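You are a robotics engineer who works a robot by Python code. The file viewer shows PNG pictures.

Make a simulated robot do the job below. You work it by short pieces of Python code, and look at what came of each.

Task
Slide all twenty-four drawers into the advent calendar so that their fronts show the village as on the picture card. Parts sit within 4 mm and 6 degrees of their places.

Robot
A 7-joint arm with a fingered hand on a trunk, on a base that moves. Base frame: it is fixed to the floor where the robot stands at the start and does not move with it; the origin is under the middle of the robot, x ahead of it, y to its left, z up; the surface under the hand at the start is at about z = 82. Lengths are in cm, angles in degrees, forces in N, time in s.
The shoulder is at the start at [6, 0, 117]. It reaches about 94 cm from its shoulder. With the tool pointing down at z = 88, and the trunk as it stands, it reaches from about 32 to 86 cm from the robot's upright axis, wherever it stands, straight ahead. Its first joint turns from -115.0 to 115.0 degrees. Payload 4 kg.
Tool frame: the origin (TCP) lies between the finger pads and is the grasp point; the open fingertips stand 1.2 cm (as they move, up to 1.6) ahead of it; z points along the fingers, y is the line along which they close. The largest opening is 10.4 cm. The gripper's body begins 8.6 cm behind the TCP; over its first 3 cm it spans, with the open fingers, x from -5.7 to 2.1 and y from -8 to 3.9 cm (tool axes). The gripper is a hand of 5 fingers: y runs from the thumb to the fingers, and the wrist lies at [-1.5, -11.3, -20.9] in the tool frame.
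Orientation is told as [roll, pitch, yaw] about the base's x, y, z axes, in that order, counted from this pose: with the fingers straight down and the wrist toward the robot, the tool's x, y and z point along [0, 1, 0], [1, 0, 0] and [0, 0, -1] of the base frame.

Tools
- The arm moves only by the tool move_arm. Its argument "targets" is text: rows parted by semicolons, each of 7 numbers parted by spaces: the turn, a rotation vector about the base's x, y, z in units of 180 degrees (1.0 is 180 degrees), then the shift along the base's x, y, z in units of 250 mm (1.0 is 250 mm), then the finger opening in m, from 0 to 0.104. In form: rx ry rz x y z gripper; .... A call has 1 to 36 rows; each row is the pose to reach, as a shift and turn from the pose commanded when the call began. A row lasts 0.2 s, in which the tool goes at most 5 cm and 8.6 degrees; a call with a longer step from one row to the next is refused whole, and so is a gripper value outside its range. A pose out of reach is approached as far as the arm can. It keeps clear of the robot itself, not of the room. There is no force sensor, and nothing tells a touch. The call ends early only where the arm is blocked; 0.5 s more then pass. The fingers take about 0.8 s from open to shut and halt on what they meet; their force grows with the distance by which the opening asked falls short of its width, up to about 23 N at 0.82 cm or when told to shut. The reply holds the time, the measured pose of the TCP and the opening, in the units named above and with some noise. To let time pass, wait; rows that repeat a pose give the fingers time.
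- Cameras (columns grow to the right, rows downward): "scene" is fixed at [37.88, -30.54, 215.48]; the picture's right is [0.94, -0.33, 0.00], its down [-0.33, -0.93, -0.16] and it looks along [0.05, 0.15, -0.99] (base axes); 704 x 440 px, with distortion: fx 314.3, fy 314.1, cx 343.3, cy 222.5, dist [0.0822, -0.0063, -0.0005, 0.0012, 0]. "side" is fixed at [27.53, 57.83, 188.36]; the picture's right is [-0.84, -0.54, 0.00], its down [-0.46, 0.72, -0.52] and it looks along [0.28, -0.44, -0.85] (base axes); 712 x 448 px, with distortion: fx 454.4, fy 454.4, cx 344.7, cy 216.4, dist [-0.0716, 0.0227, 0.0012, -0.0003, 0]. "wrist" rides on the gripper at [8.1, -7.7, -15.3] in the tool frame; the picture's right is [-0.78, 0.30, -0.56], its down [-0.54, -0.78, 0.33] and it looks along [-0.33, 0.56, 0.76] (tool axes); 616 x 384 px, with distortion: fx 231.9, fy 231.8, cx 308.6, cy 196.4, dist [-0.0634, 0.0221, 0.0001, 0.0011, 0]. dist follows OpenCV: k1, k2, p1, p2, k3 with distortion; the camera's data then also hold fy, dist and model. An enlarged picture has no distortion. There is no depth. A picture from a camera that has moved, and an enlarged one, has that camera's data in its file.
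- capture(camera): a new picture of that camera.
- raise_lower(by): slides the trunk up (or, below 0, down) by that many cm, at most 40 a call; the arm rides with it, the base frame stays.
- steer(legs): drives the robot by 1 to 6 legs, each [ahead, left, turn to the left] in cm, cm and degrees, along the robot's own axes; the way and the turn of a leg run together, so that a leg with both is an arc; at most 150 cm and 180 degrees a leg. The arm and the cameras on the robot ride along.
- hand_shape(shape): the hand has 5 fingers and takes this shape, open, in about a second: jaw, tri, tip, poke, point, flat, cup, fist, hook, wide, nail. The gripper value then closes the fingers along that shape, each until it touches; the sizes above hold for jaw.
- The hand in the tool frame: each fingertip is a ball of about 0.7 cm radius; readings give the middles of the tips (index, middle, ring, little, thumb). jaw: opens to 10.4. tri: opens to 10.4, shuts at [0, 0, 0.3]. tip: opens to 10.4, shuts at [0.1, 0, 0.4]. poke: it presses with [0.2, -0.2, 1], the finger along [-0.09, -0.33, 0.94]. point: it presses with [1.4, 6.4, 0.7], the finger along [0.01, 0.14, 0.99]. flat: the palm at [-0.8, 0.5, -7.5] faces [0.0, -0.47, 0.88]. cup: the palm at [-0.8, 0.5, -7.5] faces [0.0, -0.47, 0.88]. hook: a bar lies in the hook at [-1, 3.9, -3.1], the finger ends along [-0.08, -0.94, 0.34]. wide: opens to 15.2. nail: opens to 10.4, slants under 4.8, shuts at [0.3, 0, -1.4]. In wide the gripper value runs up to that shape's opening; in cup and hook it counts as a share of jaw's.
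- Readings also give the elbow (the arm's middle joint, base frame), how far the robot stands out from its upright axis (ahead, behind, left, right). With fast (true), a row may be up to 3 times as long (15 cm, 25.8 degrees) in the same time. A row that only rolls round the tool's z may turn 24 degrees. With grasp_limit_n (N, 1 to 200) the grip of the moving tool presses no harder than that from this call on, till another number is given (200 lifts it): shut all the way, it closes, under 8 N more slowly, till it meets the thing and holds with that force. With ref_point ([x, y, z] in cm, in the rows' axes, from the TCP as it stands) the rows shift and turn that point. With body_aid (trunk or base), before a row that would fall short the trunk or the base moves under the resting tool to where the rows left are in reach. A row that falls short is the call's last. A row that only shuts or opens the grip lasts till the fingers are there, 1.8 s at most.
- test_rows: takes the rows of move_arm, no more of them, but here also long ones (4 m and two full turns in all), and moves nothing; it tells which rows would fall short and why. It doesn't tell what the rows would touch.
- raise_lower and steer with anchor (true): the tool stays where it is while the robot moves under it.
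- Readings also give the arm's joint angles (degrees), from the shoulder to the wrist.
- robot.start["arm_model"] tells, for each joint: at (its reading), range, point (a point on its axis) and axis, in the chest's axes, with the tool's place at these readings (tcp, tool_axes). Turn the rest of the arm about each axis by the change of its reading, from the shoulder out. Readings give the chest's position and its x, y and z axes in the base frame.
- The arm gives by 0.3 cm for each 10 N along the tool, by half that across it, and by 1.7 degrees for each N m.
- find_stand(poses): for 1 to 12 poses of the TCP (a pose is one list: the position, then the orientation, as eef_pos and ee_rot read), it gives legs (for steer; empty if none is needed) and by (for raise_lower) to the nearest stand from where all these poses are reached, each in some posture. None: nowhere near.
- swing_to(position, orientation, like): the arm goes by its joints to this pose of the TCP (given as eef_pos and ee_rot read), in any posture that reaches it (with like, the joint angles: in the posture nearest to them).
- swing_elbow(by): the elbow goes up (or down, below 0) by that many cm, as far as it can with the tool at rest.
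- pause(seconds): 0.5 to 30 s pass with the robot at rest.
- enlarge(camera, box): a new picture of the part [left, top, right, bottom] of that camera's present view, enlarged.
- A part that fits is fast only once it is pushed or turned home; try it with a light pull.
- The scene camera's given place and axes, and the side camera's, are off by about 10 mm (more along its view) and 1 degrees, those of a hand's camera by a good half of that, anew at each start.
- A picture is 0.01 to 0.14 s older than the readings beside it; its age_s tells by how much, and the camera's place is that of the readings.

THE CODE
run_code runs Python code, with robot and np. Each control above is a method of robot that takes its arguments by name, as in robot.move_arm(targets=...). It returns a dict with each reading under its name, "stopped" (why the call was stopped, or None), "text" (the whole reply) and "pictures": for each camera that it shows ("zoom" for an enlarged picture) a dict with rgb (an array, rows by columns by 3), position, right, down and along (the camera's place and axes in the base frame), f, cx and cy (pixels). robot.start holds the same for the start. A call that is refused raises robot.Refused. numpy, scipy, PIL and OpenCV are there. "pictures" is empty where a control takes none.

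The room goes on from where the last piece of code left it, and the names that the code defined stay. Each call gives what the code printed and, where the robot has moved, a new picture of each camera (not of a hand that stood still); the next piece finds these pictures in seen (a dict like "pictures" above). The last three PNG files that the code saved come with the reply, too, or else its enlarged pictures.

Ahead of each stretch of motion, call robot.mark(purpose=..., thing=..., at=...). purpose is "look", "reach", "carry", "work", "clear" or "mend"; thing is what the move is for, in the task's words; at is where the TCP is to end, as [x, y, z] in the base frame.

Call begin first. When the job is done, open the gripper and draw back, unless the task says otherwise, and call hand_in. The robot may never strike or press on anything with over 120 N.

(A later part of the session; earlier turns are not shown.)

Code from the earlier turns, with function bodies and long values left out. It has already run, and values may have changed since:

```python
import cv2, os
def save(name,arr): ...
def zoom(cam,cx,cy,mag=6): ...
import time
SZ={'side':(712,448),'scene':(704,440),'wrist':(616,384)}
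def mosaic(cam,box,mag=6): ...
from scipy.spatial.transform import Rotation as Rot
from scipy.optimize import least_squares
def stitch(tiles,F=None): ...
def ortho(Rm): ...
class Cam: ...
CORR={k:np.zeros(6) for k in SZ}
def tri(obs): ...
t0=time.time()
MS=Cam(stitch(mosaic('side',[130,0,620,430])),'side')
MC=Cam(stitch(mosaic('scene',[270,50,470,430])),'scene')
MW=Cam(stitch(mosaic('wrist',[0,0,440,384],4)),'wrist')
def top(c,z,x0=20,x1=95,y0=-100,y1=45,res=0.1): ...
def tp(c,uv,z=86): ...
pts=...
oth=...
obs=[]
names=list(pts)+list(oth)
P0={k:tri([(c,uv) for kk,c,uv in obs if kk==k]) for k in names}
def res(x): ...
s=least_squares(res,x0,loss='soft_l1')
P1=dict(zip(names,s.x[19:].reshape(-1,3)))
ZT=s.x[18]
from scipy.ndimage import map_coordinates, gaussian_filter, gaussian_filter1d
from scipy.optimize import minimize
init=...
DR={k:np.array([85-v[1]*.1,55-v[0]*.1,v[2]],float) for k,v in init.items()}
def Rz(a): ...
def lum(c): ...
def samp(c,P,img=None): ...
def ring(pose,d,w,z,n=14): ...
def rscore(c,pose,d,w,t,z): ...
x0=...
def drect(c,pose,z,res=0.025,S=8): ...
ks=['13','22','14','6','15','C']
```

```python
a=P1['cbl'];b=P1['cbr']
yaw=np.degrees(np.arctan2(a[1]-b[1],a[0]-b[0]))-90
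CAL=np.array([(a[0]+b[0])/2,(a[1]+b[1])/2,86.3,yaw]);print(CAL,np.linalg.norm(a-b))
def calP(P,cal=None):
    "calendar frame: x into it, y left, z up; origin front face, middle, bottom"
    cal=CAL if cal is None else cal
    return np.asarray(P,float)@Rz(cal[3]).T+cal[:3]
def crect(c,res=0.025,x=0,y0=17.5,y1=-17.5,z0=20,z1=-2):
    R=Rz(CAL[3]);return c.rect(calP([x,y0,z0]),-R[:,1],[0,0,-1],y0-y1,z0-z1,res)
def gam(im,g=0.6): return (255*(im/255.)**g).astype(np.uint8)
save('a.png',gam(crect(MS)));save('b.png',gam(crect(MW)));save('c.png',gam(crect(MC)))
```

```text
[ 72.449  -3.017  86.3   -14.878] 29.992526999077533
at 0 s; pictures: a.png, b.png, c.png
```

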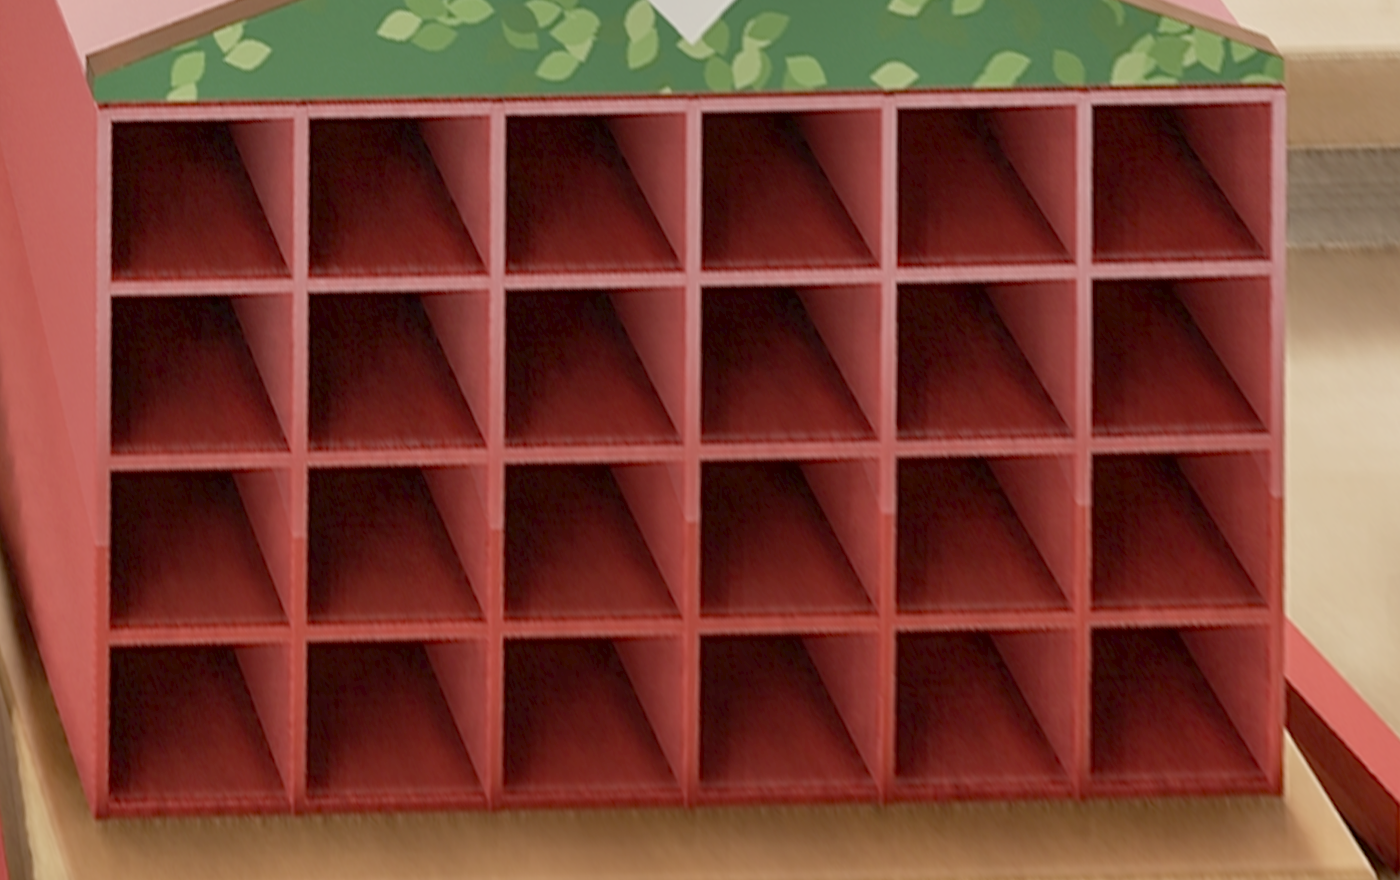

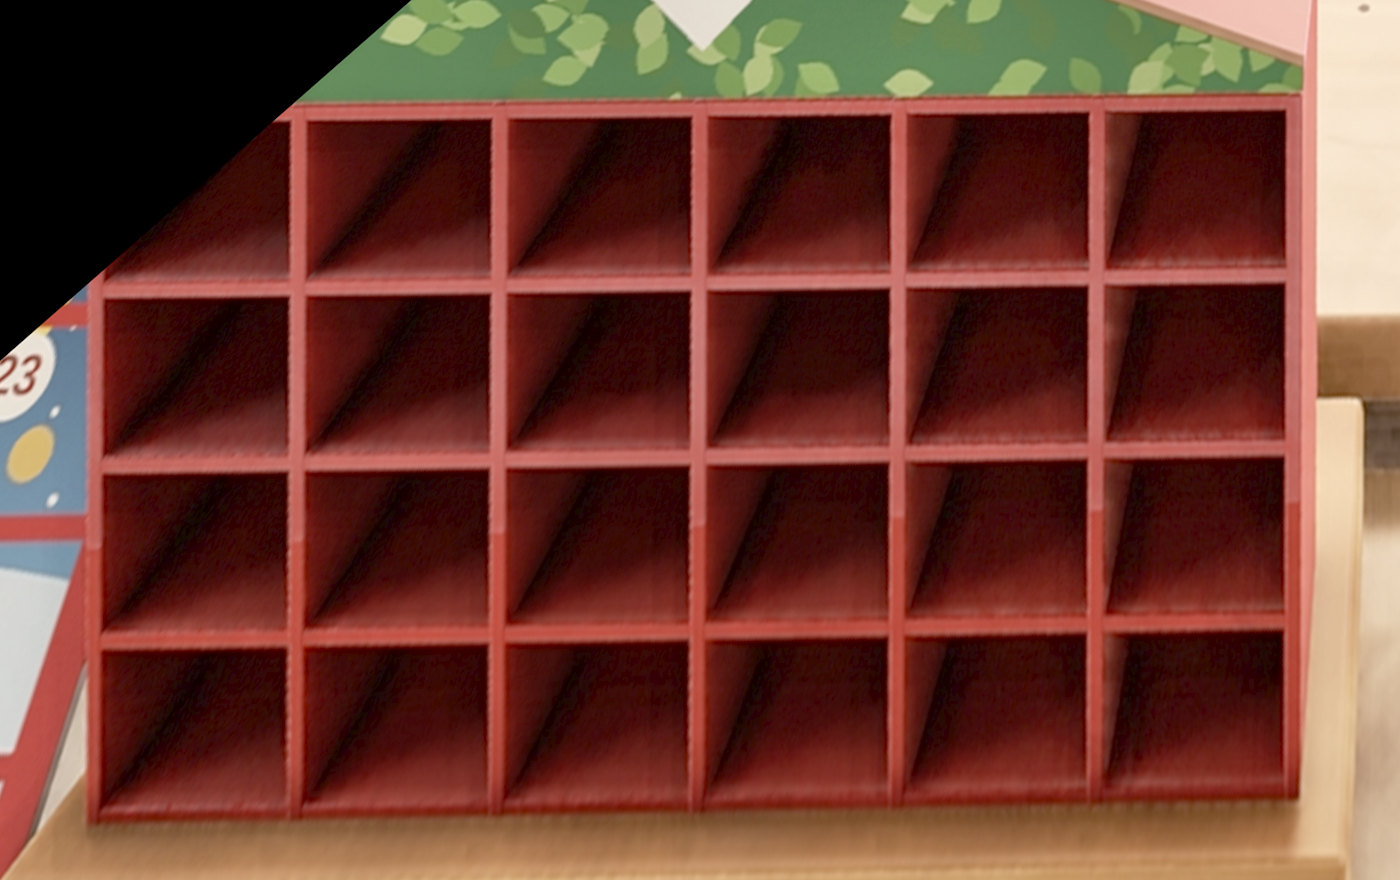

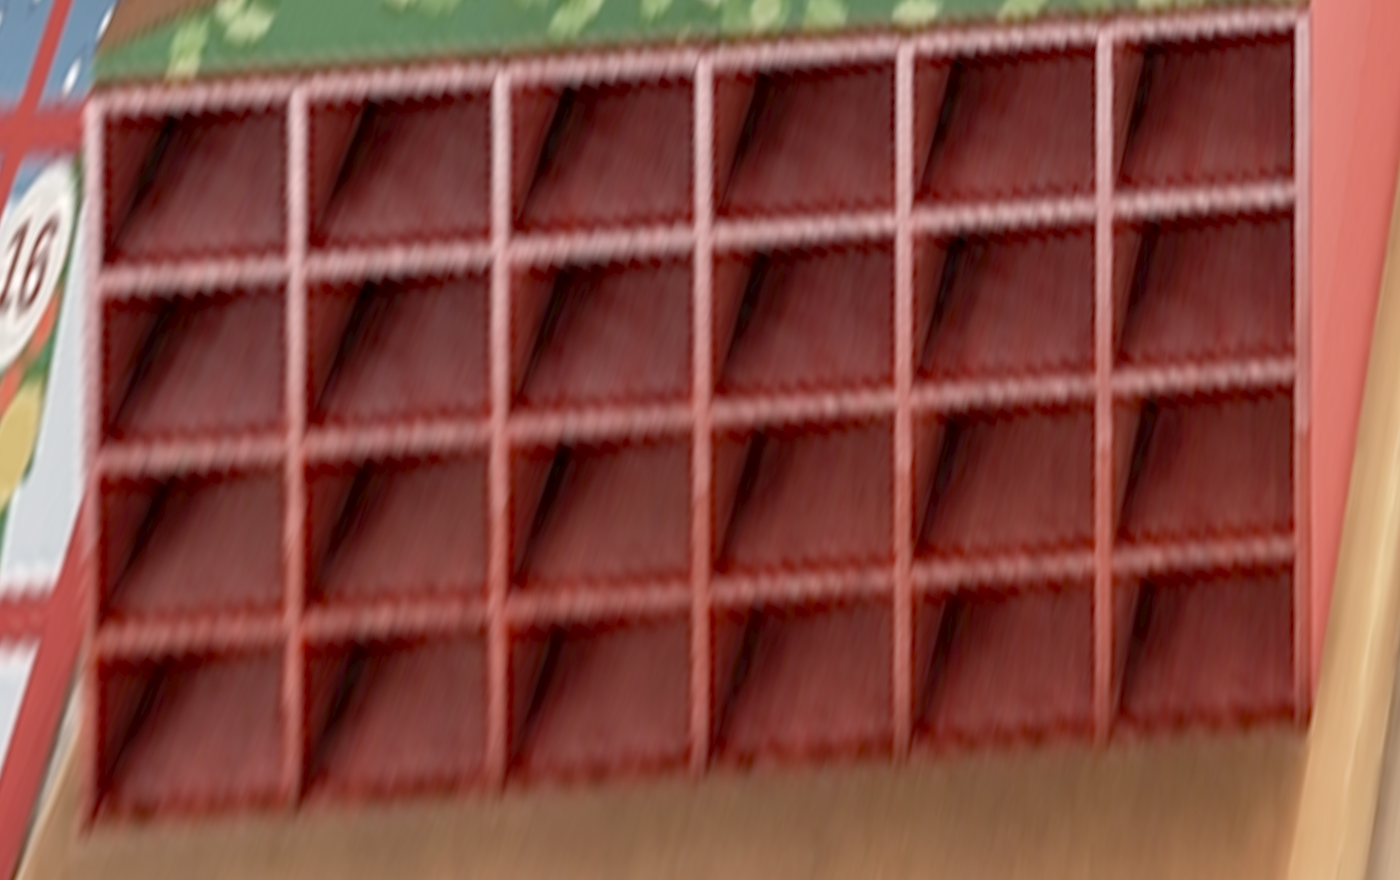

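```python
def edge(c,P0,P1,n3,rng,pol=1,minc=6,mask=None):
    """find edge near segment P0-P1. n3: 3D dir from bright to dark side (pol=1), pol=0: any colour edge. rng in cm. returns uv, image normal, contrast"""
    P0=np.asarray(P0,float);P1=np.asarray(P1,float);M=(P0+P1)/2
    R,p=c.pose()
    if (M-p)@R[:,2]<1: return None
    a,b,m,mn=c.proj(np.array([P0,P1,M,M+0.05*np.asarray(n3)]))
    L=np.linalg.norm(b-a)
    if L<3: return None
    t=(b-a)/L;n=np.array([-t[1],t[0]]);sc=(mn-m)@n/0.05
    if sc<0:n=-n;sc=-sc
    Rp=max(rng*sc,1.5)
    s=np.arange(-np.ceil(Rp)-3,np.ceil(Rp)+3.01,0.5);u=np.linspace(-L/2,L/2,int(min(max(L,5),60)))
    G=m+u[:,None,None]*t+s[None,:,None]*n
    H,W=c.rgb.shape[:2]
    if G[...,0].min()<2 or G[...,1].min()<2 or G[...,0].max()>W-3 or G[...,1].max()>H-3: return None
    if not hasattr(c,'F'): c.F=c.rgb.astype(np.float32)
    Gf=G.astype(np.float32)
    pr=cv2.remap(c.F,Gf[...,0],Gf[...,1],cv2.INTER_LINEAR)
    if (pr.sum(2)==0).mean()>0.05: return None
    pr=pr.mean(0)
    g=gaussian_filter1d(pr,1.6,axis=0,order=1,mode='nearest')*2
    sco=-g.mean(1)*pol if pol else np.linalg.norm(g,axis=1)/1.7
    w=np.where(abs(s)<=Rp,np.exp(-0.5*(s/Rp)**2),0)
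    i=int(np.argmax(sco*w))
    if i<1 or i>=len(s)-1: return None
    for _ in range(2):
        if sco[i+1]>sco[i] and i<len(s)-2:i+=1
        elif sco[i-1]>sco[i] and i>1:i-=1
    if sco[i]<minc/3 or sco[i]<sco[i-1] or sco[i]<sco[i+1]: return None
    den=sco[i-1]-2*sco[i]+sco[i+1]
    ds=s[i]+(0.25*(sco[i-1]-sco[i+1])/den if den<0 else 0)
    return m+ds*n,n,sco[i],ds/sc,sc
# geometry parameters
GEO=dict(py=4.95,pz=4.37,tv=.35,th=.35,w=4.4,d=4.8,h=3.8,t=.3)
GK=list(GEO)
def cal_edges(g):
    "list of (P0,P1,n3,tag) in calendar frame; origin z at the underside of the bottom board"
    E=[]
    for j in range(6):
        yc=(2.5-j)*g['py'];hw=(g['py']-g['tv'])/2
        for i in range(4):
            z0=g['th']+(3-i)*g['pz'];z1=z0+g['pz']-g['th']
            E.append(([0,yc+hw,z0+.5],[0,yc+hw,z1-.5],[0,-1,0],(i,j,'L')))
            E.append(([0,yc-hw,z0+.5],[0,yc-hw,z1-.5],[0,1,0],(i,j,'R')))
            E.append(([0,yc-hw+.5,z1],[0,yc+hw-.5,z1],[0,0,-1],(i,j,'T')))
            E.append(([0,yc-hw+.5,z0],[0,yc+hw-.5,z0],[0,0,1],(i,j,'B')))
    return E
def dr_edges(g):
    "drawer frame: x insertion dir, origin = rim centre (top). (P0,P1,n3,pol,tag,facenormal,kind)"
    d,w,h,t=g['d']/2,g['w']/2,g['h'],g['t'];E=[]
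    for nm,n,a,b in(('back',(1,0),d,w),('front',(-1,0),d,w),('left',(0,1),w,d),('right',(0,-1),w,d)):
        n=np.array([*n,0.]);u=np.cross([0,0,1],n)
        for s0,s1 in((-.8,0),(0,.8)):
            E.append((n*a+u*s0*b,n*a+u*s1*b,n,1,nm+'_o',n,'outer'))
            E.append((n*(a-t)+u*s0*(b-t),n*(a-t)+u*s1*(b-t),-n,1,nm+'_i',n,'inner'))
            E.append((n*a+u*s0*b-[0,0,h],n*a+u*s1*b-[0,0,h],np.array([0,0,-1.]),0,nm+'_b',n,'bottom'))
    for sx in(1,-1):
        for sy in(1,-1):
            E.append((np.array([sx*d,sy*w,-.3]),np.array([sx*d,sy*w,-h*.55]),np.array([sx,sy,0.])/1.414,0,'v%d%d'%(sx,sy),np.array([sx,sy,0.]),'vert'))
    return E
def dr_vis(e,pc):
    "pc camera position in drawer frame"
    P0,P1,n3,pol,tag,n,kind=e;v=pc-(P0+P1)/2;v=v/np.linalg.norm(v)
    if kind=='outer': return (v@n<-0.02) or (tag=='front_o' and v@n>0.15)
    if kind=='inner': return v@n>0.02 and v[2]>0.1
    if kind=='bottom': return v@n>0.15
    if kind=='vert': return (v[0]*n[0])*(v[1]*n[1])<0 and min(abs(v[0]),abs(v[1]))>0.12
def meas_dr(c,R,o,rng,g=None):
    g=g or GEO;out=[];pc=(c.pose()[1]-o)@R
    for k,e in enumerate(dr_edges(g)):
        if not dr_vis(e,pc): continue
        pol=e[3]
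        if e[4]=='front_o' and pc[0]<-g['d']/2: pol=0
        n3=e[2]
        if e[6]=='vert':
            n3=np.cross([0,0,1],pc-e[0]);n3/=np.linalg.norm(n3)
        m=edge(c,R@e[0]+o,R@e[1]+o,R@n3,rng*(2 if e[6]=='bottom' else 1),pol,minc=9)
        if m: out.append((k,)+m)
    return out
def meas_cal(c,rng,skip=()):
    out=[];R=Rz(CAL[3])
    for k,e in enumerate(cal_edges(GEO)):
        if e[3][:2] in skip: continue
        m=edge(c,calP(e[0]),calP(e[1]),R@e[2],rng,1,minc=6)
        if m: out.append((k,)+m)
    return out
CAL=np.array([72.449,-3.017,85.95,-14.878])
for c in(MS,MW,MC):
    m=meas_cal(c,.7);E=cal_edges(GEO)
    print(c.name,len(m),{t:np.round(np.median([x[4] for x in m if E[x[0]][3][2]==t]),2) for t in 'LRTB'})
```

```text
side 96 {'L': np.float64(-0.17), 'R': np.float64(0.21), 'T': np.float64(-0.11), 'B': np.float64(0.05)}
wrist 94 {'L': np.float64(-0.06), 'R': np.float64(0.08), 'T': np.float64(-0.0), 'B': np.float64(-0.03)}
scene 72 {'L': np.float64(-0.01), 'R': np.float64(-0.07), 'T': np.float64(-0.45), 'B': np.float64(0.32)}
at 0 s; pictures: none, as the robot has not moved
```

```python
from scipy.sparse import lil_matrix
VIEWS=[dict(c=MS,dr=[k for k in DR if k!='H'],cal=True,skip=()),dict(c=MC,dr=[k for k in DR if k!='F'],cal=True,skip=()),
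       dict(c=MW,dr=['12','C','13','10','6','15','D','E','2','F','G','23','3'],cal=True,skip=())]
def measure(v,rng_c,rng_d):
    c=v['c'];v['mc']=meas_cal(c,rng_c,v['skip']) if v['cal'] else []
    v['md']={k:meas_dr(c,Rz(DR[k][2]),np.array([DR[k][0],DR[k][1],ZT]),rng_d) for k in v['dr']}
SIGV=np.array([.05,.05,.05,.03,.03,.03])
def adjust(extra=None,verbose=True):
    global CAL,ZT
    dk=list(DR);wv=[v for v in VIEWS if v['c'].name=='wrist']
    x0=np.r_[CORR['scene'],CORR['side'],CORR['wrist'],CAL,ZT,[GEO[k] for k in GK],np.concatenate([DR[k] for k in dk]),np.concatenate([v.get('dv',np.zeros(6)) for v in wv])]
    n0=23+len(GK);n1=n0+3*len(dk)
    for v in VIEWS:
        ms=list(v['mc']);ids=[-1]*len(ms)
        for k,m in v['md'].items(): ms+=m;ids+=[dk.index(k)]*len(m)
        v['A']=(np.array(ids),np.array([m[0] for m in ms]),np.array([m[1] for m in ms]),np.array([m[2] for m in ms]),np.array([m[5] for m in ms]))
    def f(x,split=False):
        co={'scene':x[0:6],'side':x[6:12],'wrist':x[12:18]};cal=x[18:22];zt=x[22];g=dict(zip(GK,x[23:n0]));D=x[n0:n1].reshape(-1,3)
        ce=np.array([(np.array(e[0])+e[1])/2 for e in cal_edges(g)]);de=np.array([(e[0]+e[1])/2 for e in dr_edges(g)])
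        ce=calP(ce,cal);r=[];iw=0
        for v in VIEWS:
            ids,ek,uv,n,sc=v['A'];P=np.zeros((len(ids),3));m=ids<0
            P[m]=ce[ek[m]];q=de[ek[~m]];dd=D[ids[~m]];a=np.radians(dd[:,2])
            P[~m]=np.c_[dd[:,0]+q[:,0]*np.cos(a)-q[:,1]*np.sin(a),dd[:,1]+q[:,0]*np.sin(a)+q[:,1]*np.cos(a),zt+q[:,2]]
            cc=co[v['c'].name]
            if v['c'].name=='wrist': cc=cc+x[n1+6*iw:n1+6*iw+6];iw+=1
            e=((v['c'].proj(P,cc)-uv)*n).sum(1)/np.hypot(0.7,sc*0.015)
            r.append(e)
        if split: return r
        r=[np.sign(e)*np.sqrt(np.log1p(e*e/2)*2) for e in r]
        for n_,s_ in (('scene',1),('side',1),('wrist',0.55)): r.append(co[n_]/(np.array([.6,.6,.6,.5,.5,.9])*s_))
        r.append((x[n1:].reshape(-1,6)/SIGV).ravel()); r.append((x[n0:n1]-x0[n0:n1])*.1)
        if extra: r.append(extra(co,cal,zt,g))
        return np.concatenate(r)
    s=least_squares(f,x0,x_scale='jac',max_nfev=25)
    x=s.x;CORR['scene'],CORR['side'],CORR['wrist']=x[:18].reshape(3,6).copy();CAL=x[18:22].copy();ZT=x[22]
    GEO.update(zip(GK,map(float,x[23:n0])))
    for i,k in enumerate(dk): DR[k]=x[n0+3*i:n0+3*i+3].copy()
    for i,v in enumerate(wv): v['dv']=x[n1+6*i:n1+6*i+6].copy()
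    if verbose:
        cov=np.linalg.pinv(s.jac.T@s.jac);sd=np.sqrt(np.diag(cov))
        print('cost',round(s.cost,1),'med',[round(float(np.median(abs(e))),2) for e in f(x,True)])
        print(x[:18].reshape(3,6));print('CAL',CAL,'+-',sd[18:22],'ZT',round(ZT,3),{k:round(v,3) for k,v in GEO.items()})
for rc,rd in((.6,.3),(.25,.2),(.15,.12)):
    for v in VIEWS: measure(v,rc,rd)
    adjust()
def overlay(c,segs,box=None,scale=1,col=(0,255,0)):
    im=c.rgb.copy()
    if box is None: box=(0,0,im.shape[1],im.shape[0])
    l,t,r,b=map(int,box);l=max(l,0);t=max(t,0);im=cv2.resize(im[t:b,l:r],None,fx=scale,fy=scale,interpolation=cv2.INTER_CUBIC)
    for a in segs:
        uv=(c.proj(np.array(a[:2],float))-[l,t]+.5)*scale-.5
        if abs(uv).max()<1e4: cv2.line(im,tuple((uv[0]*16).astype(int)),tuple((uv[1]*16).astype(int)),col,1,cv2.LINE_AA,4)
    return im
def dr_segs(R,o): return [(R@e[0]+o,R@e[1]+o) for e in dr_edges(GEO)]
def cal_segs(): return [(calP(e[0]),calP(e[1])) for e in cal_edges(GEO)]
segs=cal_segs()+sum([dr_segs(Rz(DR[k][2]),np.r_[DR[k][:2],ZT]) for k in DR],[])
save('a.png',overlay(MW,segs,(0,0,1300,1100),1.3))
```

```text
cost 279.6 med [0.21, 0.19, 0.21]
[[ 0.402  1.337 -0.009  0.103  0.9    0.558]
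 [-0.159 -0.354  0.095 -0.268  0.009 -0.087]
 [-0.052  0.072 -0.33  -0.116 -0.135 -0.47 ]]
CAL [ 72.83   -2.994  86.024 -13.857] +- [0.375 0.279 0.538 0.224] ZT 84.71 {'py': 4.968, 'pz': 4.36, 'tv': 0.381, 'th': 0.365, 'w': 4.413, 'd': 4.817, 'h': 3.785, 't': 0.285}
cost 146.7 med [0.21, 0.19, 0.18]
[[ 0.412  1.325 -0.011  0.118  0.923  0.577]
 [-0.169 -0.351  0.085 -0.269  0.001 -0.095]
 [-0.067  0.065 -0.333 -0.119 -0.138 -0.477]]
CAL [ 72.823  -2.989  86.032 -13.848] +- [0.374 0.278 0.538 0.223] ZT 84.693 {'py': 4.968, 'pz': 4.352, 'tv': 0.381, 'th': 0.374, 'w': 4.422, 'd': 4.825, 'h': 3.761, 't': 0.294}
cost 94.9 med [0.19, 0.19, 0.17]
[[ 0.417  1.327 -0.008  0.113  0.93   0.584]
 [-0.166 -0.351  0.091 -0.269  0.01  -0.094]
 [-0.07   0.059 -0.334 -0.117 -0.14  -0.477]]
CAL [ 72.821  -2.987  86.022 -13.851] +- [0.374 0.278 0.538 0.223] ZT 84.694 {'py': 4.968, 'pz': 4.356, 'tv': 0.381, 'th': 0.371, 'w': 4.422, 'd': 4.825, 'h': 3.757, 't': 0.294}
at 0 s; pictures: a.png
```

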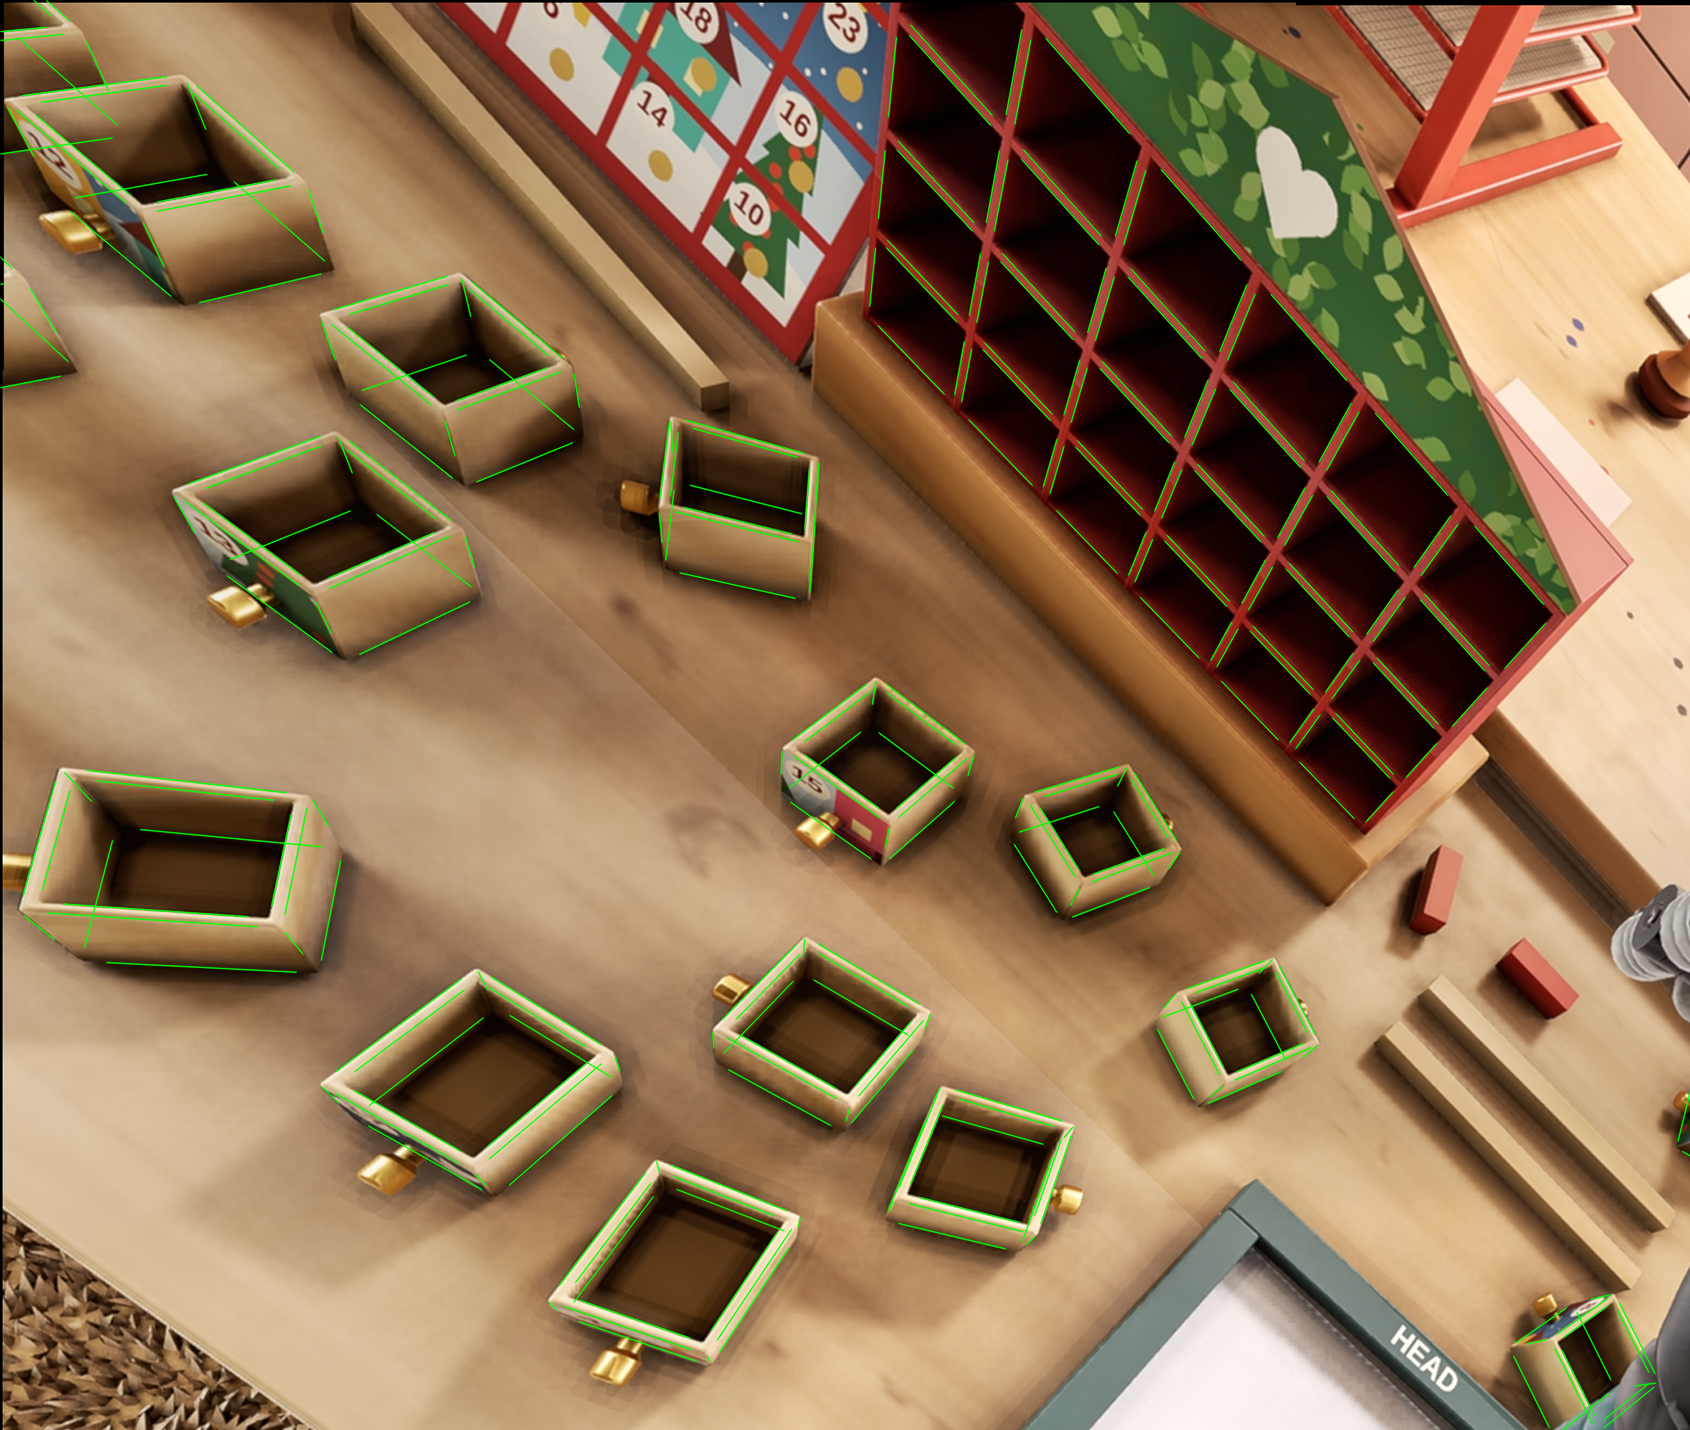

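```python
def front(c,R,o,res=0.03):
    return c.rect(o+R@[-GEO['d']/2,2.5,0.3],-R[:,1],-R[:,2],5,4.5,res)
def lab(im,t):
    im=np.ascontiguousarray(im);cv2.putText(im,t,(3,14),cv2.FONT_HERSHEY_SIMPLEX,.5,(0,255,0),2);return im
ims=[]
for k in DR:
    R=Rz(DR[k][2]);o=np.r_[DR[k][:2],ZT];best=None
    for c in (MS,MC,MW):
        v=c.pose()[1]-o;s_=-(v@R[:,0])/np.linalg.norm(v)
        uv=c.proj(o)
        if c is MW and k not in VIEWS[2]['dr']: continue
        if best is None or s_>best[0]: best=(s_,c)
    ims.append(lab(front(best[1],R,o),'%s %.2f'%(k,best[0])))
save('a.png',np.vstack([np.hstack(ims[i:i+8]) for i in range(0,24,8)]))
z=zoom('side',480,280,2.5);save('b.png',gam(z['rgb']))
z=zoom('scene',270,250,2);save('c.png',z['rgb'])
for k in DR: print(k,DR[k],((np.r_[DR[k][:2],0]-CAL[:3])@Rz(CAL[3]))[:2],round(DR[k][2]-CAL[3]))
```

```text
A [76.336 39.302 93.515] [-6.711 41.9  ] 107
B [ 68.515  40.519 -98.994] [-14.597  41.21 ] -85
19 [ 62.436  45.15  -18.722] [-21.608  44.251] -5
20 [ 50.672  46.113 -17.619] [-33.26  42.37] -4
9 [ 51.887  37.094 -88.267] [-29.921  33.904] -74
24 [47.196 30.092 -5.509] [-32.799  25.982] 8
22 [45.624 22.274 -2.756] [-32.454  18.015] 11
14 [ 56.217  28.176 -15.663] [-23.581  26.281] -2
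1 [ 64.847  34.078 -11.986] [-16.616  34.078] 2
12 [ 64.886  27.637 -11.204] [-15.036  27.833] 3
C [ 64.677  18.711 171.243] [-13.102  19.117] 185
13 [56.49  16.187 -8.436] [-20.447  14.707] 5
10 [ 66.778   9.926 -58.757] [-8.959 11.091] -45
6 [ 45.043  10.869 -58.497] [-30.287   6.803] -45
15 [60.012 -0.192 -5.344] [-13.105  -0.353] 9
D [ 62.735  -8.175 150.58 ] [-8.551 -7.452] 164
E [ 58.441 -17.616 145.876] [-10.46  -17.646] 160
2 [ 49.644  -4.959 -91.792] [-22.031  -7.463] -78
F [ 47.915 -12.129 103.424] [-21.993 -14.839] 117
G [40.859 -6.2    4.216] [-30.263 -10.772] 18
23 [43.256  1.592 -5.589] [-29.801  -2.632] 8
3 [ 69.934 -44.809 -86.641] [  7.209 -41.297] -73
8 [  52.923  -40.02  -125.423] [-10.454 -40.72 ] -112
H [ 56.597 -80.239 145.681] [  2.742 -78.89 ] 160
at 0 s; pictures: a.png, b.png, c.png
```

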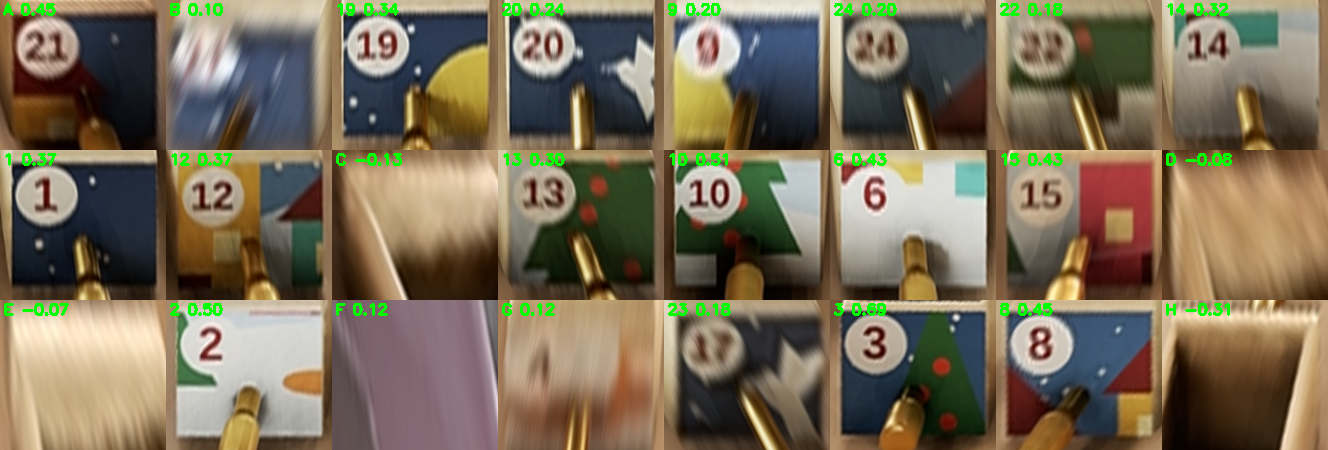

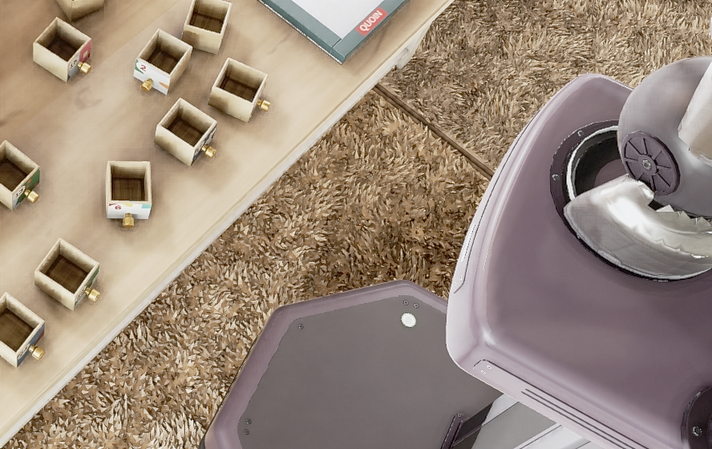

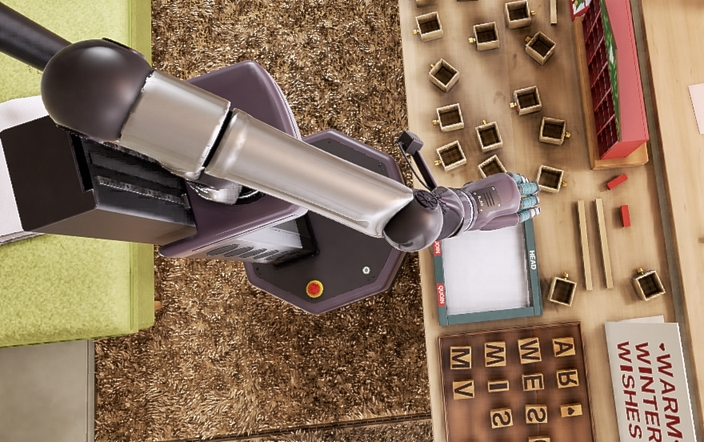

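```python
for a,b in(('23','17'),('G','4'),('A','21')):
    DR[b]=DR.pop(a)
    for v in VIEWS:
        v['dr']=[b if k==a else k for k in v['dr']]
        if a in v['md']: v['md'][b]=v['md'].pop(a)
CARD=[[11,17,1,20,19,9],[3,24,8,21,7,23],[13,15,5,12,18,16],[22,2,4,6,14,10]]
CELL={n:(i,j) for i,r in enumerate(CARD) for j,n in enumerate(r)}
assert sorted(CELL)==list(range(1,25))
AM=robot.start['arm_model'];Q0=np.array(AM['at']);AP=np.array(AM['point']);AX=np.array(AM['axis']);AX/=np.linalg.norm(AX,axis=1)[:,None]
QR=np.array(AM['range']);TCP0=np.array(AM['tcp']);RT0=ortho(np.array(AM['tool_axes']).T)
RB=np.array([[0,1,0],[1,0,0],[0,0,-1.]]).T
def rpy2R(e): return Rot.from_euler('xyz',e,degrees=True).as_matrix()@RB
def R2rpy(R): return Rot.from_matrix(R@RB.T).as_euler('xyz',degrees=True)
def rod(a,t):
    K=np.array([[0,-a[2],a[1]],[a[2],0,-a[0]],[-a[1],a[0],0]]);return np.eye(3)+np.sin(t)*K+(1-np.cos(t))*K@K
def fk(q):
    R=np.eye(3);t=np.zeros(3);ps=[];ax=[]
    for i in range(7):
        ps.append(R@AP[i]+t);ax.append(R@AX[i])
        Ri=rod(AX[i],np.radians(q[i]-Q0[i]));t=R@(AP[i]-Ri@AP[i])+t;R=R@Ri
    return R@TCP0+t,R@RT0,np.array(ps),np.array(ax)
QM=QR.mean(1);QH=(QR[:,1]-QR[:,0])/2
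def ik(p,R,q,it=60,bias=0.0):
    q=np.array(q,float)
    for k in range(it):
        pp,RR,ps,ax=fk(q)
        e=np.r_[p-pp,Rot.from_matrix(R@RR.T).as_rotvec()*20]
        if np.linalg.norm(e)<.02 and (bias==0 or k>25): break
        J=np.r_[np.cross(ax,pp-ps).T,ax.T*20]
        n=np.linalg.norm(e)
        if n>8:e=e*8/n
        Ji=J.T@np.linalg.inv(J@J.T+1.0*np.eye(6));dq=Ji@e
        if bias:
            u=(q-QM)/QH;g=-u**5*bias;dq+=(np.eye(7)-np.linalg.pinv(J)@J)@g
        q=np.clip(q+np.degrees(dq),QR[:,0],QR[:,1])
    pp,RR,ps,ax=fk(q)
    return q,np.linalg.norm(np.r_[p-pp,Rot.from_matrix(R@RR.T).as_rotvec()*20]),ps
def graspR(psi,th):
    "tool axes: z forward (yaw psi) and th below level, y to the right"
    c,s=np.cos(np.radians(th)),np.sin(np.radians(th))
    return Rz(psi)@np.array([[s,0,c],[0,-1,0],[c,0,-s]]).T
def tochest(p,R,stand):
    x,y,h,z=stand;Rh=Rz(h);return Rh.T@(np.asarray(p)-[x,y,z]),Rh.T@R
print(np.linalg.det(graspR(0,45)))
for stand in([0,0,0,118.2],[8,20,-14,118.2],[8,20,-14,108]):
    print('stand',stand)
    pc,Rc=tochest(calP([-4,0,9]),graspR(CAL[3],45),stand)
    q0,e,ps=ik(pc,Rc,Q0,200,.3);print('cal',q0.round(),round(e,2),ps[3].round())
    for k in DR:
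        psi=DR[k][2];p=np.r_[DR[k][:2],83.5]+Rz(psi)@[-1.4,0,0]
        q=q0
        for s_ in np.linspace(0,1,8)[1:]:
            pc,Rc=tochest(calP([-4,0,9])*(1-s_)+p*s_,graspR(CAL[3]*(1-s_)+psi*s_,45),stand);q,e,ps=ik(pc,Rc,q,40,.3)
        print('  ',k,round(psi),q.round(),'err %.1f'%e,'elbow',ps[3].round())
```

```text
1.0
stand [0, 0, 0, 118.2]
cal [  1.  61.  23.  83.  88. -68.  12.] 0.0 [36. -0. 16.]
   B -99 [ -96.  145.   69.    2.   89. -115.  -74.] err 91.4 elbow [  4.  20. -30.]
   19 -19 [-71. 117.  54.   2.  80. -98. -22.] err 30.2 elbow [ 16.  29. -17.]
   20 -18 [ -70.  113.   47.    2.   89. -107.   -5.] err 13.8 elbow [ 17.  30. -14.]
   9 -88 [ -77.  113.   77.    2.   95. -115.   14.] err 42.0 elbow [ 13.  31. -15.]
   24 -6 [-46.  74.  20.  80. 108. -81.  37.] err 0.0 elbow [29. 24.  9.]
   22 -3 [-43.  68.  16.  98. 102. -73.  46.] err 0.0 elbow [30. 22. 12.]
   14 -16 [-39.  81.  21.  60. 109. -87.  26.] err 0.0 elbow [33. 22.  4.]
   1 -12 [-42.  98.  30.  20.  97. -92.   2.] err 0.0 elbow [31. 23. -6.]
   12 -11 [-34.  86.  22.  47. 101. -84.  13.] err 0.0 elbow [35. 20.  1.]
   C 171 [-21. 114.  65.   2. -13. 115. -69.] err 28.4 elbow [ 36.  12. -15.]
   13 -8 [-30.  71.  14.  88.  98. -71.  36.] err 0.0 elbow [35. 16. 11.]
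   10 -59 [ -32.  111.   48.    2.   89. -111.    1.] err 9.6 elbow [ 34.  17. -13.]
   6 -58 [-19.  78.  30.  78. 125. -94.  56.] err 0.0 elbow [38. 11.  6.]
   15 -5 [-14.  66.   5. 101.  77. -56.  42.] err 0.0 elbow [37.  8. 13.]
   D 151 [  9. 112.  63.   2. -16. 115. -71.] err 19.8 elbow [ 38.  -5. -14.]
   E 146 [  43.  117.  -46.    2.  -90. -110.  129.] err 19.1 elbow [ 29. -21. -17.]
   2 -92 [   5.   84.   32.   61.  128. -103.   54.] err 0.0 elbow [41. -3.  3.]
   F 103 [  34.   70.  -10.   86. -104.  -69.   84.] err 0.0 elbow [ 33. -19.  11.]
   3 -87 [  0. 118.  58.   2.  77. -91. -30.] err 37.9 elbow [ 37.  -0. -17.]
   8 -125 [   8.  117.   57.    2.   86. -115.   -5.] err 27.3 elbow [ 37.  -4. -17.]
   H 146 [  30.  137.   44.    2.  -11.  115. -118.] err 84.9 elbow [ 27. -12. -27.]
   17 -6 [-33.  65.   2. 125.  80. -58.  70.] err 0.0 elbow [33. 17. 13.]
   4 4 [-22.  72.  -7. 136.  47. -66.  89.] err 0.0 elbow [37. 13. 10.]
   21 94 [ -5.  97.  52.  34. -13.  13.   5.] err 0.0 elbow [40.  3. -5.]
stand [8, 20, -14, 118.2]
cal [  6.  51.  15. 103.  70. -52.  22.] 0.0 [33. -3. 21.]
   B -99 [ -74.  114.   75.    2.   93. -115.   10.] err 40.2 elbow [ 15.  31. -15.]
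   19 -19 [-52.  80.  22.  64. 110. -88.  30.] err 0.0 elbow [27. 27.  5.]
   20 -18 [-58.  75.  25.  80. 115. -88.  45.] err 0.0 elbow [24. 29.  8.]
   9 -88 [ -32.   92.   47.   48.  132. -112.   71.] err 0.0 elbow [35. 19. -2.]
   24 -6 [-54.  66.  14. 118.  96. -68.  65.] err 0.0 elbow [25. 26. 13.]
   22 -3 [-52.  68.   7. 130.  81. -63.  79.] err 0.0 elbow [26. 25. 12.]
   14 -16 [-43.  67.  14. 104. 100. -70.  50.] err 0.0 elbow [30. 22. 13.]
   1 -12 [-42.  72.  16.  85.  99. -73.  35.] err 0.0 elbow [31. 22. 10.]
   12 -11 [-37.  69.  12.  94.  94. -67.  39.] err 0.0 elbow [32. 20. 12.]
   C 171 [  -0.  108.  -49.    2.  -92. -114.  109.] err 3.9 elbow [ 39.   0. -12.]
   13 -8 [-34.  65.   2. 119.  75. -58.  62.] err 0.0 elbow [32. 18. 14.]
   10 -59 [-15.  79.  21.  66. 113. -87.  32.] err 0.0 elbow [39.  9.  6.]
   6 -58 [-16.  68.  21. 111. 112. -75.  65.] err 0.0 elbow [37.  9. 12.]
   15 -5 [ -3.  64.  -0. 117.  41. -56.  60.] err 0.0 elbow [37.  2. 14.]
   D 151 [  49.  125.  -53.    2.  -85. -115.  143.] err 35.0 elbow [ 25. -21. -21.]
   E 146 [  66.  134.  -54.    2.  -86. -115.  157.] err 47.6 elbow [ 16. -23. -25.]
   2 -92 [ 11.  74.  24.  84. 119. -87.  50.] err 0.0 elbow [39. -6.  8.]
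   F 103 [  36.   81.  -21.   61. -112.  -89.   88.] err 0.0 elbow [ 34. -20.   4.]
   3 -87 [  1. 118.  58.   2.  78. -79. -39.] err 41.4 elbow [ 37.  -1. -17.]
   8 -125 [   7.  121.   53.    2.   83. -107.  -23.] err 35.7 elbow [ 36.  -4. -19.]
   H 146 [  26.  142.   36.    2.  -13.  115. -135.] err 100.5 elbow [ 25.  -9. -29.]
   17 -6 [-15.  77. -11. 139.  33. -76.  94.] err 0.0 elbow [39.  9.  7.]
   4 4 [ 32.  72.  -8. 136. -10. -84.  63.] err 0.0 elbow [ 34. -18.  10.]
   21 94 [ 18.  96.  63.  74. -64.   8.  33.] err 0.0 elbow [ 39. -11.  -5.]
stand [8, 20, -14, 108]
cal [ 10.  37.  21. 104.  82. -51.   6.] 0.0 [27. -4. 27.]
   B -99 [ -71.  107.   70.    2.   92. -115.   12.] err 37.9 elbow [ 17.  32. -11.]
   19 -19 [-52.  66.  20.  71. 116. -90.  25.] err 0.0 elbow [25. 25. 13.]
   20 -18 [-58.  61.  24.  87. 121. -91.  40.] err 0.0 elbow [22. 26. 16.]
   9 -88 [ -31.   79.   45.   57.  141. -115.   72.] err 0.6 elbow [35. 17.  6.]
   24 -6 [-50.  47.  20. 126. 104. -71.  54.] err 0.0 elbow [22. 20. 23.]
   22 -3 [-46.  45.  14. 140.  89. -66.  64.] err 0.0 elbow [23. 18. 24.]
   14 -16 [-40.  50.  18. 111. 106. -73.  41.] err 0.0 elbow [26. 17. 21.]
   1 -12 [-41.  57.  18.  92. 104. -76.  28.] err 0.0 elbow [28. 19. 18.]
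   12 -11 [-34.  53.  16. 101.  99. -70.  30.] err 0.0 elbow [29. 16. 20.]
   C 171 [  8.  91.  53.  25. -11. 108. -65.] err 0.0 elbow [41. -5. -2.]
   13 -8 [-27.  45.  10. 127.  81. -61.  48.] err 0.0 elbow [28. 11. 24.]
   10 -59 [-15.  65.  19.  74. 118. -90.  27.] err 0.0 elbow [36.  8. 14.]
   6 -58 [-14.  50.  25. 118. 120. -79.  57.] err 0.0 elbow [32.  6. 21.]
   15 -5 [  6.  46.  10. 125.  47. -53.  44.] err 0.0 elbow [31. -3. 23.]
   D 151 [ 14. 105.  54.   2. -15. 115. -77.] err 16.7 elbow [ 39.  -8. -10.]
   E 146 [ 19. 108.  52.   2. -15. 115. -84.] err 22.7 elbow [ 37. -11. -12.]
   2 -92 [ 11.  59.  23.  91. 125. -90.  44.] err 0.0 elbow [35. -6. 17.]
   F 103 [ 78.  84.  63.  69. -15.  74. -47.] err 0.0 elbow [ 13. -34.   3.]
   3 -87 [  4. 111.  53.   2.  78. -84. -43.] err 37.4 elbow [ 39.  -2. -13.]
   8 -125 [  10.  114.   45.    2.   83. -113.  -28.] err 31.9 elbow [ 37.  -6. -16.]
   H 146 [  27.  137.   35.    2.  -15.  115. -136.] err 98.6 elbow [ 27. -11. -27.]
   17 -6 [  2.  49.  -0. 152.  30. -73.  72.] err 0.0 elbow [32. -1. 22.]
   4 4 [ 46.  46.   2. 147. -14. -68.  54.] err 0.0 elbow [ 23. -18.  23.]
   21 94 [ 16.  77.  56.  81. -26.   6.  12.] err 0.0 elbow [ 39. -10.   7.]
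at 0 s; pictures: none, as the robot has not moved
```

```python
robot.mark(purpose='reach',thing='drawer 17',at=[41.8,1.7,83.3])
r=robot.hand_shape(shape='tri');print(r['text']);LAST=r
def tool(r=None):
    r=r or LAST;return np.array(r['eef_pos'],float),rpy2R(r['ee_rot'])
HS=Cam(stitch(mosaic('side',[430,20,600,150])),'side');HC=Cam(stitch(mosaic('scene',[280,190,400,280])),'scene');HW=Cam(stitch(mosaic('wrist',[260,120,616,384],3)),'wrist')
def dots(c,P,rad=0.7,im=None,col=(0,255,0)):
    im=c.rgb.copy() if im is None else im
    for p in P:
        uv=c.proj(p);R,pc=c.pose();d=(p-pc)@R[:,2]
        if d>1 and abs(uv).max()<1e4: cv2.circle(im,tuple((uv*16).astype(int)),int(rad*c.f/d*16),col,1,cv2.LINE_AA,4)
    return im
p,R=tool();T=np.array(r['fingertips'])@R.T+p
for c,n in((HS,'a'),(HC,'b'),(HW,'c')): save(n+'.png',dots(c,T))
```

```text
t: 0.9
eef_pos: [43.35, -20.55, 116.62]
ee_rot: [-0.1, 0.2, -0.1]
gripper_width: 10.21
shape: tri
fingertips: [[0.86, 5.79, 0.36], [-0.88, 5.93, 0.44], [-2.48, -0.74, -5.05], [-3.72, -0.76, -5.6], [0.1, -5.94, 0.21]]
joint angles: [34.0, 4.4, -6.8, 111.9, 37.8, 40.4, -64.8]
elbow: [8.22, -1.62, 151.91]
trunk travel left (down, up): [-75.0, 24.0]
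robot x, y, heading: [0.09, -0.03, 0.1]
stands out: [50.9, 27.6, 27.6, 27.9]
chest position: [0.14, 0.03, 118.18]
chest axes: [[1.0, 0.0, -0.0007], [0.0, 1.0, -0.0001], [0.0007, 0.0001, 1.0]]
at 1 s; pictures: scene, wrist, side, a.png, b.png, c.png
```

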